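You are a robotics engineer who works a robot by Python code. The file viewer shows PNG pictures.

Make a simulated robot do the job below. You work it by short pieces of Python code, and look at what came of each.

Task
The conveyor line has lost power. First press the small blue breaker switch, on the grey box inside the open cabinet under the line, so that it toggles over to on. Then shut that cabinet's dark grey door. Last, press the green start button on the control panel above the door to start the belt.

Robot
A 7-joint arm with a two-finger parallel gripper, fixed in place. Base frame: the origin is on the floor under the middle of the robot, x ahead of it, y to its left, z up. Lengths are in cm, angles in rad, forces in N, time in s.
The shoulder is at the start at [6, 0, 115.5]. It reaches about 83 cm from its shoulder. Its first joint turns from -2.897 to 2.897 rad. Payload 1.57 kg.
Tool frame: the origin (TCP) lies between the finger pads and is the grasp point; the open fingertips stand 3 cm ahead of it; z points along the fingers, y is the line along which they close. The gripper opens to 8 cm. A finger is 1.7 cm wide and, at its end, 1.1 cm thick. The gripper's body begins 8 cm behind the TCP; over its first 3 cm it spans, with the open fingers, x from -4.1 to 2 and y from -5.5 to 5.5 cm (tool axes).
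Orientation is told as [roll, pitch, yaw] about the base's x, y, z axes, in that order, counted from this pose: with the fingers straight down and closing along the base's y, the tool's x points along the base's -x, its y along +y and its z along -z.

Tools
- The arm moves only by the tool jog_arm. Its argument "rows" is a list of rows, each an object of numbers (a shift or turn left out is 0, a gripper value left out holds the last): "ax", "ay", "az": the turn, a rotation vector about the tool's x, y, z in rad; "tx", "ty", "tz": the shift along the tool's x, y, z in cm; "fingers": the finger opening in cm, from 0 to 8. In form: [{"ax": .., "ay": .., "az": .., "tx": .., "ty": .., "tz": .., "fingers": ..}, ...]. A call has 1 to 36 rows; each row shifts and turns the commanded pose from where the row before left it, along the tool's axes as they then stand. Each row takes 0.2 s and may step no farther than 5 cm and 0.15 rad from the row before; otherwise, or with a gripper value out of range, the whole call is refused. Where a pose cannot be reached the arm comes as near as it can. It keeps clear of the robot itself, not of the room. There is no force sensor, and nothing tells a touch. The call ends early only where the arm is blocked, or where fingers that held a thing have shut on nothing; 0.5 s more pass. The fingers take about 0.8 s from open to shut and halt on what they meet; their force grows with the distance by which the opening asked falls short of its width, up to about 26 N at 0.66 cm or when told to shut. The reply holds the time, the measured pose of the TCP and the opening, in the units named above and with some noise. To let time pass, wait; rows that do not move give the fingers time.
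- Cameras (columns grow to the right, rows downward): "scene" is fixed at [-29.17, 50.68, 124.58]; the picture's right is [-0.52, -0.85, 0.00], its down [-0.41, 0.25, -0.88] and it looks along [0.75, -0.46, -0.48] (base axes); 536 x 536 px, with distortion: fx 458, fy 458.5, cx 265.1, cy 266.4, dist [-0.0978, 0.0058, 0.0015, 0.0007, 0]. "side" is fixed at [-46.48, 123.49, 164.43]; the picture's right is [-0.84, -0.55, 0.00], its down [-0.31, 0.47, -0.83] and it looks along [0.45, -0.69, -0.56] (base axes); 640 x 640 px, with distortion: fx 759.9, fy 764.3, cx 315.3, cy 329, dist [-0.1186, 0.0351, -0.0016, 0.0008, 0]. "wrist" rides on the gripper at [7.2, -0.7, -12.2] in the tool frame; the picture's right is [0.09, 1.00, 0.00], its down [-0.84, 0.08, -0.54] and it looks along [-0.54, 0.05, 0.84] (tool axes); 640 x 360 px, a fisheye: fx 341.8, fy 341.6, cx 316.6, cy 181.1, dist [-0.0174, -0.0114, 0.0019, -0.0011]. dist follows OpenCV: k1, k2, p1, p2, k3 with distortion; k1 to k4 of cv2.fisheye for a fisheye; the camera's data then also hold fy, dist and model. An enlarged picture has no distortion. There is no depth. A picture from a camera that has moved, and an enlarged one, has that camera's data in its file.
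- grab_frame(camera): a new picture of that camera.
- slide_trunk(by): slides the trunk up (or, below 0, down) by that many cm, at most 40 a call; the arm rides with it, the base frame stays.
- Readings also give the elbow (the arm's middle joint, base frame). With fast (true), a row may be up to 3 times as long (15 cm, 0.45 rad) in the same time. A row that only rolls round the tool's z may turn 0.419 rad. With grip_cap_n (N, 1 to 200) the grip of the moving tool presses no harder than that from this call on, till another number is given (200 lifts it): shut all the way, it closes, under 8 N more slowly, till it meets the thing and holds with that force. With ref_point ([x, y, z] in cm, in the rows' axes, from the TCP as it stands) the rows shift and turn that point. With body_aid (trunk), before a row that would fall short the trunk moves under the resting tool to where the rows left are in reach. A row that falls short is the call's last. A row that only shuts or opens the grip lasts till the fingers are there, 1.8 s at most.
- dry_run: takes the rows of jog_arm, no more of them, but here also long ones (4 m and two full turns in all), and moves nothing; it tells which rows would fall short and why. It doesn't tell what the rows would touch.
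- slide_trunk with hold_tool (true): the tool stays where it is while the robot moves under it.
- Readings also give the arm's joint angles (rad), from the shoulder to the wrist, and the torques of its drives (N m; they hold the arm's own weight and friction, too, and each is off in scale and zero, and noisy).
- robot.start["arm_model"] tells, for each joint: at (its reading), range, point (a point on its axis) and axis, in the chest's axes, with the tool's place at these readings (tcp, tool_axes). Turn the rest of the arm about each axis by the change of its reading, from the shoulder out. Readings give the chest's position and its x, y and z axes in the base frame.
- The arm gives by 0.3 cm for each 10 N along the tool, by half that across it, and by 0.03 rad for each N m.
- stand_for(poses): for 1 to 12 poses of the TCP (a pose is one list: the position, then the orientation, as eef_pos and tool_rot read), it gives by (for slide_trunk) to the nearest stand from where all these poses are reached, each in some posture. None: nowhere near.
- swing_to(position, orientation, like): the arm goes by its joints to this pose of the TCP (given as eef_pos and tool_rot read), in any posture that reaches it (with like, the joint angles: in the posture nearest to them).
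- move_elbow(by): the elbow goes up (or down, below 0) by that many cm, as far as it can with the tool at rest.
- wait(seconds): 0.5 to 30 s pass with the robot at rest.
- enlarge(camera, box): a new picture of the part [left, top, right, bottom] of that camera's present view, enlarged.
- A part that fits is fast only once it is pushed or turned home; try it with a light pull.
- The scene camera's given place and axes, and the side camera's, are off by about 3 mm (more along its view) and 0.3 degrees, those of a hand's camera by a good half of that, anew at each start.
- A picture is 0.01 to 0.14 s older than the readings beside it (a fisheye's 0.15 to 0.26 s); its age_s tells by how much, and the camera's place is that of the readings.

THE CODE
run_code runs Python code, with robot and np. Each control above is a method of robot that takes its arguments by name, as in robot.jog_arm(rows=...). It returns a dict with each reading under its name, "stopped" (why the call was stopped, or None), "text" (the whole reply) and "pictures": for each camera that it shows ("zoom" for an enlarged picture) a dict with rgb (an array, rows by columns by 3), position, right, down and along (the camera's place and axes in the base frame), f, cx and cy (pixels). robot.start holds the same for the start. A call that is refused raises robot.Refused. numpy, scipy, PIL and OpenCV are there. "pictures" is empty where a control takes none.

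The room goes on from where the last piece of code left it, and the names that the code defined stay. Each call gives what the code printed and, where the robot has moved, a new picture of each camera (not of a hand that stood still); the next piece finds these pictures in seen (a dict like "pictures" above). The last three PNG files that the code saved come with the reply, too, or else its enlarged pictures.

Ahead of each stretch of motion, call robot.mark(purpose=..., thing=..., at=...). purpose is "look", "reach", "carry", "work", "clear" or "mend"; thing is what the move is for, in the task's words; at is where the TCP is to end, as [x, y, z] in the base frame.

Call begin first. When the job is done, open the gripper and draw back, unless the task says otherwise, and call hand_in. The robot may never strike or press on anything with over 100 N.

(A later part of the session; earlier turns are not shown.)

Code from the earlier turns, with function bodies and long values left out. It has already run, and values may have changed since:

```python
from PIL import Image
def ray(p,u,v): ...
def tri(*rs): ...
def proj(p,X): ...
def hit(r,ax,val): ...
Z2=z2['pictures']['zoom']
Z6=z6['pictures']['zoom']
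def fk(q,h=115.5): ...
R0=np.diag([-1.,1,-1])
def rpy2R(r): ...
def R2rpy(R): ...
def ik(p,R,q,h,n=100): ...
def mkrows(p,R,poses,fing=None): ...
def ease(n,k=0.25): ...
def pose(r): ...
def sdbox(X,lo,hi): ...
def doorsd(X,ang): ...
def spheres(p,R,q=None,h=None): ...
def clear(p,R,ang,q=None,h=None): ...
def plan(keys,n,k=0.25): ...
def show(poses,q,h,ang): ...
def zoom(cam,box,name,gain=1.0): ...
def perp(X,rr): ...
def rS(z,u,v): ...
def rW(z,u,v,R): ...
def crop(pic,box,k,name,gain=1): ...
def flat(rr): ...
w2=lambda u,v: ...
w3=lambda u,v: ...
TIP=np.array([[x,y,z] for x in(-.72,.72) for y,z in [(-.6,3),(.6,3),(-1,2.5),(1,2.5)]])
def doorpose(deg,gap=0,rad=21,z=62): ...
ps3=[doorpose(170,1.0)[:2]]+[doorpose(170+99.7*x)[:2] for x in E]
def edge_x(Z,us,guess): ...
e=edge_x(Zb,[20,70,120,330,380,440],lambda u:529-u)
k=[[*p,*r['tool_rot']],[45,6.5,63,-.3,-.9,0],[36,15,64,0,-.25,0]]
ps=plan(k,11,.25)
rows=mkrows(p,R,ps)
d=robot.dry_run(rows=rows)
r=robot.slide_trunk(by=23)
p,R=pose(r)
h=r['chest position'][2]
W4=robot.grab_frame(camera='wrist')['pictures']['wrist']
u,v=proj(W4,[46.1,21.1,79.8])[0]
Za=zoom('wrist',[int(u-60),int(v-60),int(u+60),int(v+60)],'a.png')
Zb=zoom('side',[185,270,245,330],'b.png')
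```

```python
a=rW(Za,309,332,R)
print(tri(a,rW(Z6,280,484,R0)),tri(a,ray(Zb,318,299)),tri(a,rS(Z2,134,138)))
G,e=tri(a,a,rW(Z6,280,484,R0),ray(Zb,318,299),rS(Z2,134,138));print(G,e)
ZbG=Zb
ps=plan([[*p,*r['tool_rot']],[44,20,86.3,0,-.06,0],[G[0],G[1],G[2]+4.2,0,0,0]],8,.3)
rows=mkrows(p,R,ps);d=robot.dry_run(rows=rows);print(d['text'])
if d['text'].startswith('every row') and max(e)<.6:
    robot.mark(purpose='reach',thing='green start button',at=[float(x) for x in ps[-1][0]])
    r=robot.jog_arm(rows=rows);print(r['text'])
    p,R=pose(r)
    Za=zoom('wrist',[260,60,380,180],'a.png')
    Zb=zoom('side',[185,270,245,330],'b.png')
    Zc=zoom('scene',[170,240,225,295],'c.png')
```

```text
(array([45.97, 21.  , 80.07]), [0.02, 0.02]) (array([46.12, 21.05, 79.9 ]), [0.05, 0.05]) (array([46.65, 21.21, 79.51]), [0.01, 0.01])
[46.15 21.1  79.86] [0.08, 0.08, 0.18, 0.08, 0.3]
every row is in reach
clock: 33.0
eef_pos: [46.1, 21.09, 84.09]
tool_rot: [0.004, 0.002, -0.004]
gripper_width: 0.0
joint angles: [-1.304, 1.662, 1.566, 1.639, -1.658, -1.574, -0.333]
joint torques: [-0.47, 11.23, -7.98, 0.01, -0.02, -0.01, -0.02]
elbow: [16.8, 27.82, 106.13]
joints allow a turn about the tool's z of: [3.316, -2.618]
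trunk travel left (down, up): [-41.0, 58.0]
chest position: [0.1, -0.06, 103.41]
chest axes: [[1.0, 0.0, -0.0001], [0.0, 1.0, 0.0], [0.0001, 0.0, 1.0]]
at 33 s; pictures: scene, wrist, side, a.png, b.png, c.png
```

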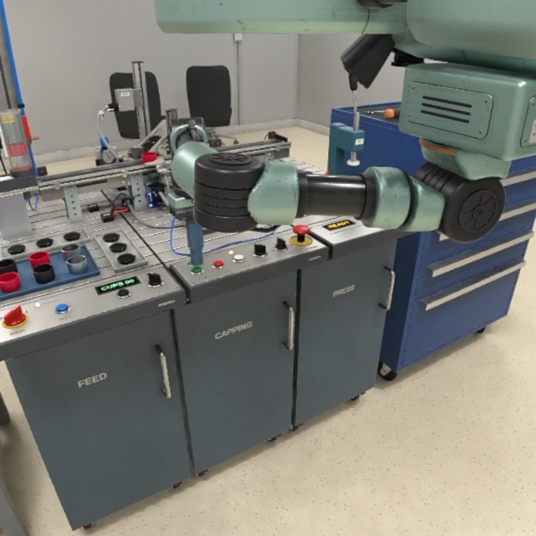

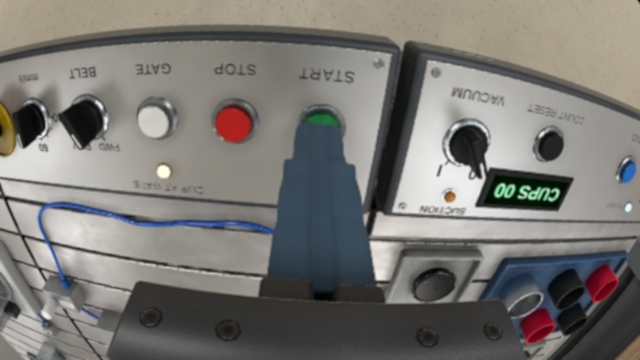

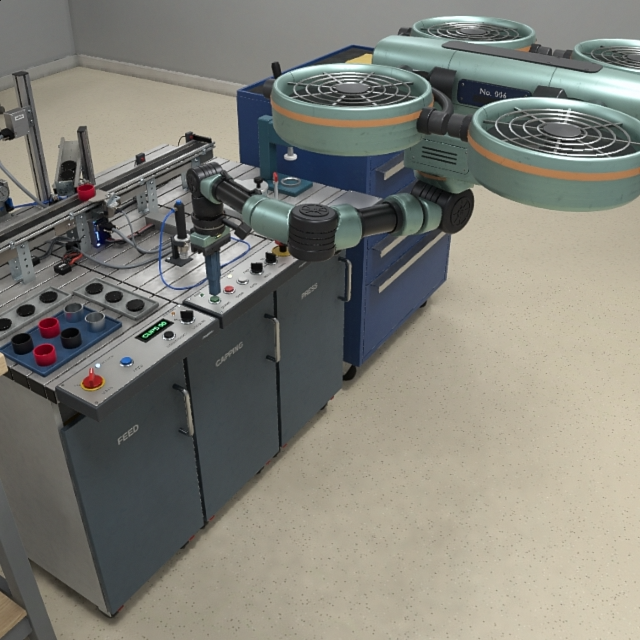

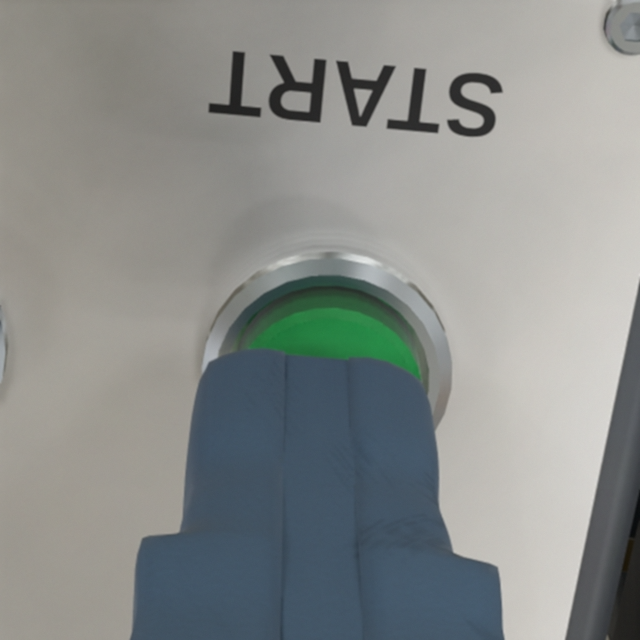

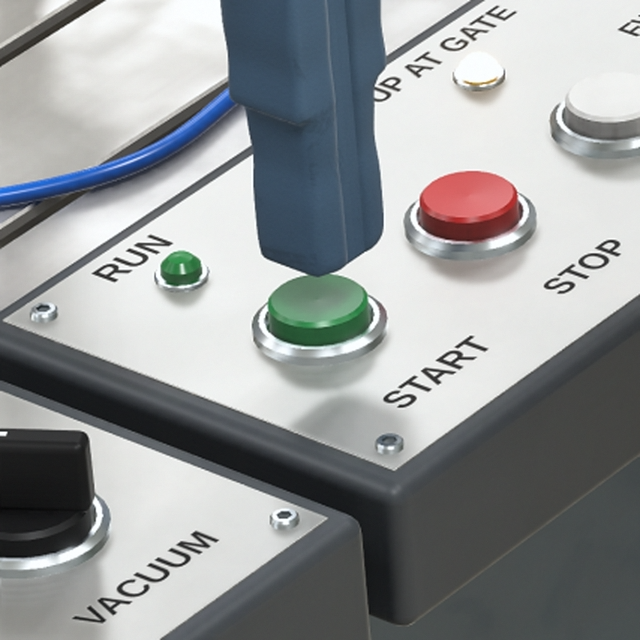

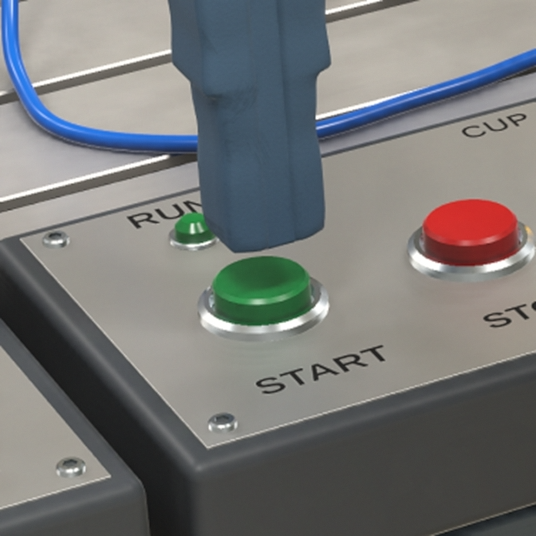

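```python
B0=robot.enlarge(camera='side',box=[20,140,180,260])['pictures']['zoom']
robot.mark(purpose='work',thing='green start button',at=[46.1,21.1,82.3])
r=robot.jog_arm(rows=[{'tz':x} for x in (.5,.5,.4,.25,.15)]);print(r['text'])
Zb=zoom('side',[185,270,245,330],'b.png')
```

```text
clock: 34.3
eef_pos: [46.04, 21.02, 82.44]
tool_rot: [0.005, -0.002, -0.003]
gripper_width: 0.0
joint angles: [-1.304, 1.634, 1.585, 1.646, -1.627, -1.553, -0.337]
joint torques: [0.14, 9.51, -5.83, -0.36, 0.03, 0.16, 0.05]
elbow: [16.87, 28.4, 105.41]
joints allow a turn about the tool's z of: [3.316, -2.618]
trunk travel left (down, up): [-41.0, 58.0]
chest position: [0.06, -0.07, 103.42]
chest axes: [[1.0, 0.0, 0.0003], [0.0, 1.0, 0.0002], [-0.0003, -0.0002, 1.0]]
at 34 s; pictures: scene, wrist, side, b.png
```

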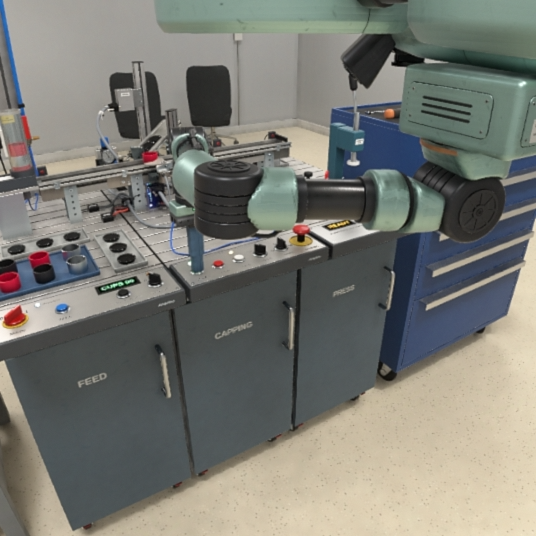

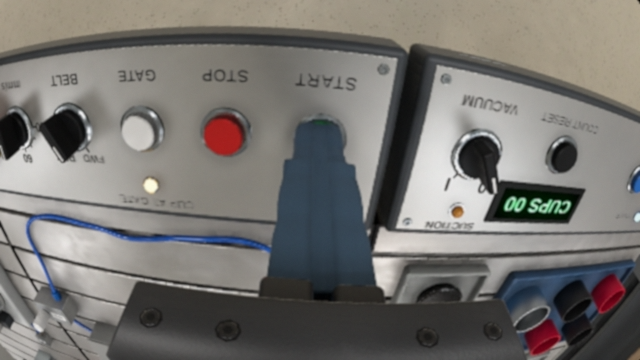

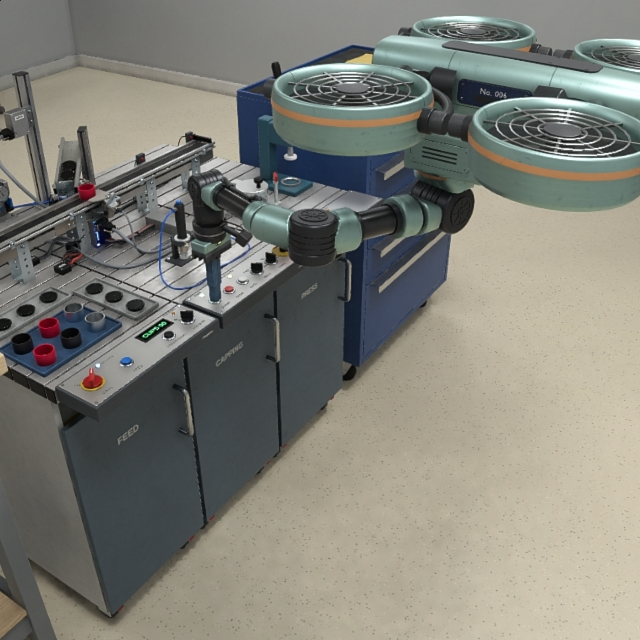

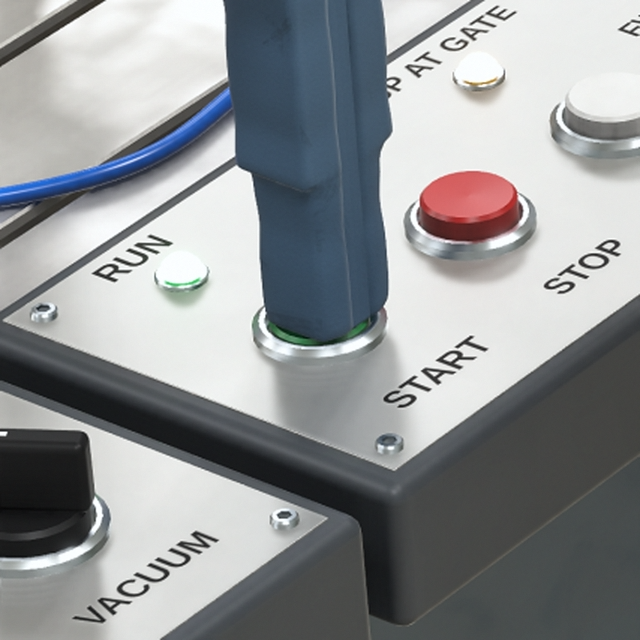

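```python
p,R=pose(r)
ps=plan([[*p,*r['tool_rot']],[46,21.05,86,0,0,0],[38,22,97,0,0,0]],9,.25)
fing=[0 if x[0][2]<88 else 8 for x in ps]
rows=mkrows(p,R,ps,fing);d=robot.dry_run(rows=rows);print(d['text'],fing)
if d['text'].startswith('every row'):
    robot.mark(purpose='clear',thing='green start button',at=[38,22,97])
    r=robot.jog_arm(rows=rows);print(r['text'])
    Zb=zoom('side',[175,230,305,360],'b.png')
    B1=robot.enlarge(camera='side',box=[20,140,180,260])['pictures']['zoom']
    Image.fromarray(np.hstack([B0['rgb'],B1['rgb']])).save('a.png')
    Zc=zoom('side',[230,400,350,520],'c.png')
    print(edge_x(Zc,[20,70,120,330,380,440],lambda u:529-u))
```

```text
every row is in reach [0, 0, 0, 8, 8, 8, 8, 8, 8]
clock: 40.8
eef_pos: [37.9, 22.14, 97.09]
tool_rot: [-0.002, 0.001, 0.007]
gripper_width: 7.99
joint angles: [-1.553, 1.84, 1.283, 1.798, -1.908, -1.778, -0.326]
joint torques: [-0.07, 9.77, -7.72, -2.11, -0.15, -0.14, 0.01]
elbow: [9.63, 28.86, 112.33]
joints allow a turn about the tool's z of: [3.316, -1.396]
trunk travel left (down, up): [-41.0, 58.0]
chest position: [0.09, -0.06, 103.38]
chest axes: [[1.0, 0.0, 0.0], [0.0, 1.0, 0.0], [0.0, 0.0, 1.0]]
[[ 52.74  13.24]
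 [ 52.7    9.07]
 [ 52.71   4.73]
 [ 52.74 -14.97]
 [ 52.7  -19.96]
 [ 52.71 -26.24]]
at 42 s; pictures: scene, wrist, side, b.png, a.png, c.png
```

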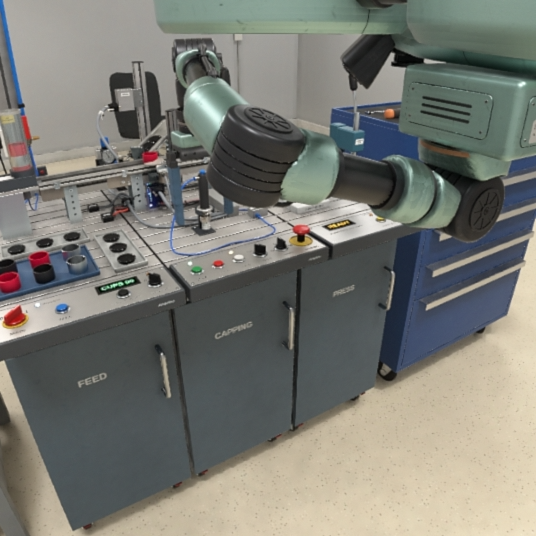

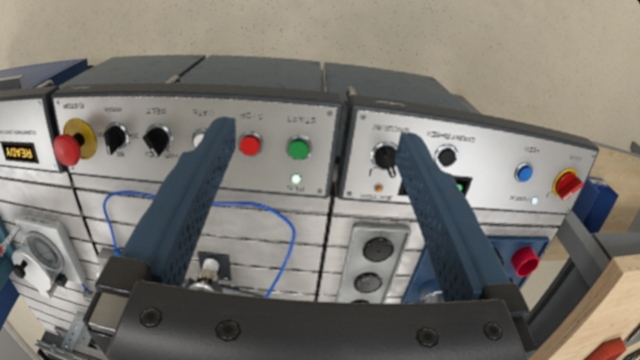

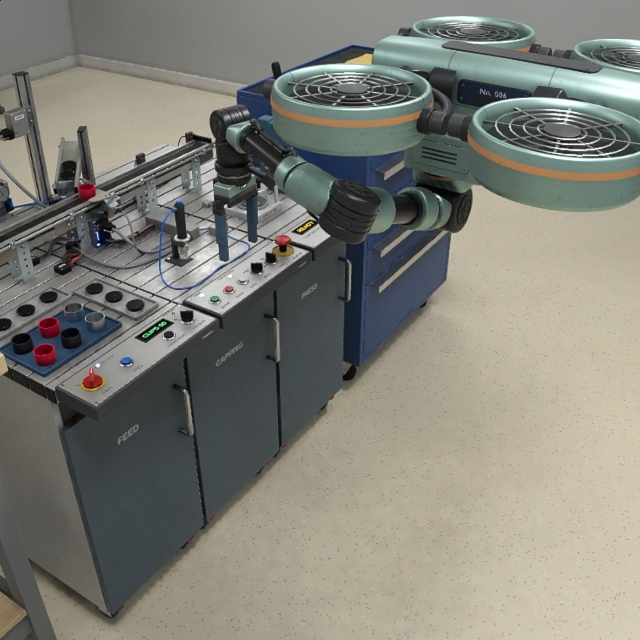

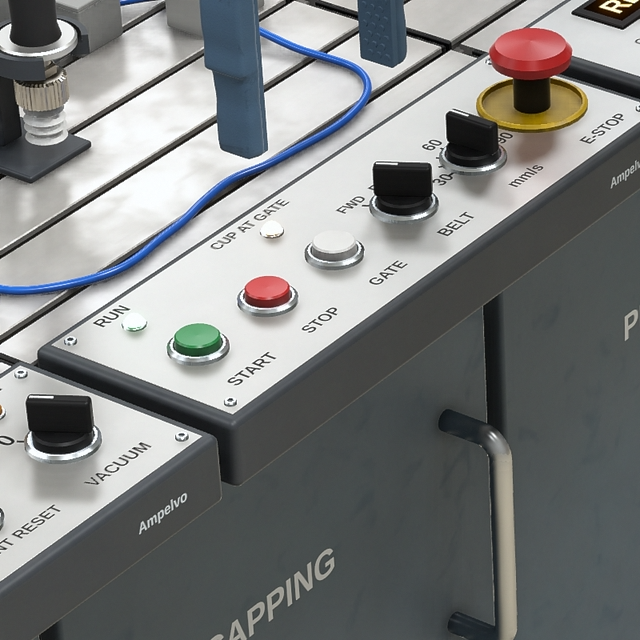

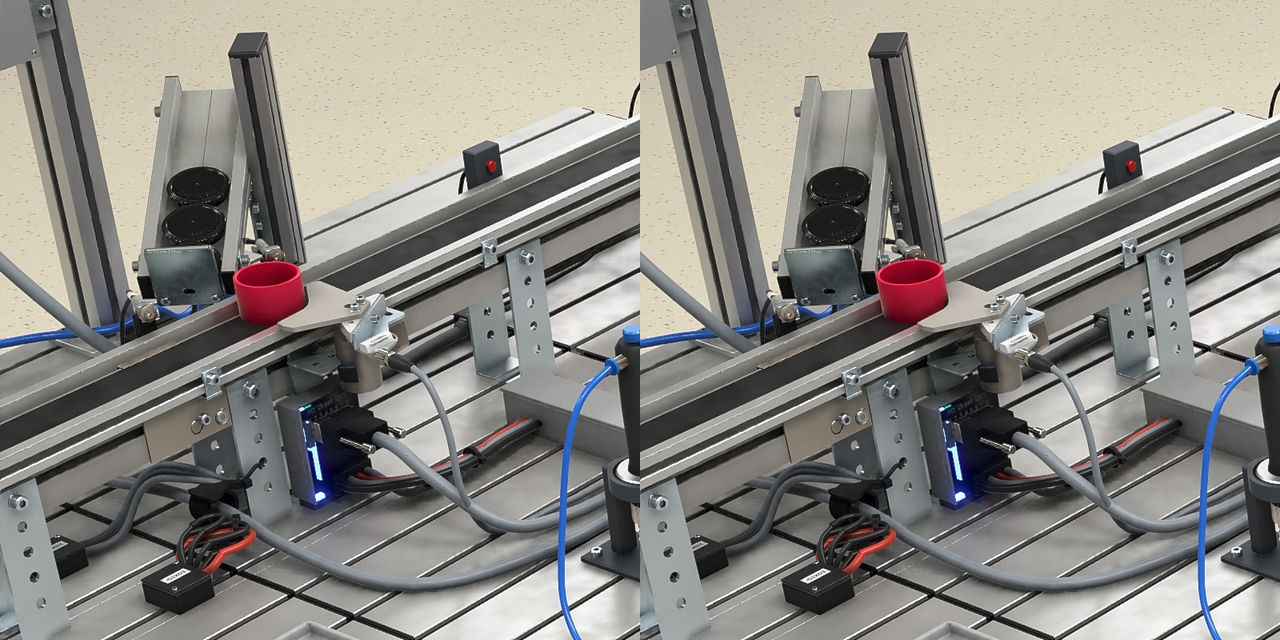

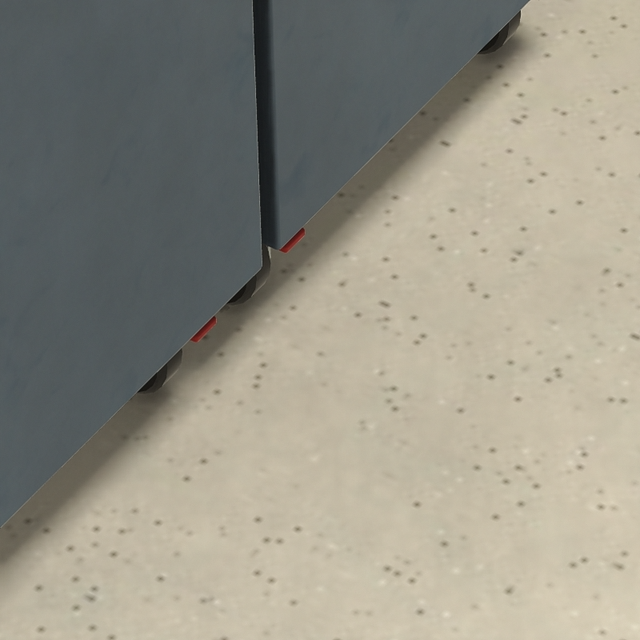

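Request:
hand_in()

```text
Handed in.
```

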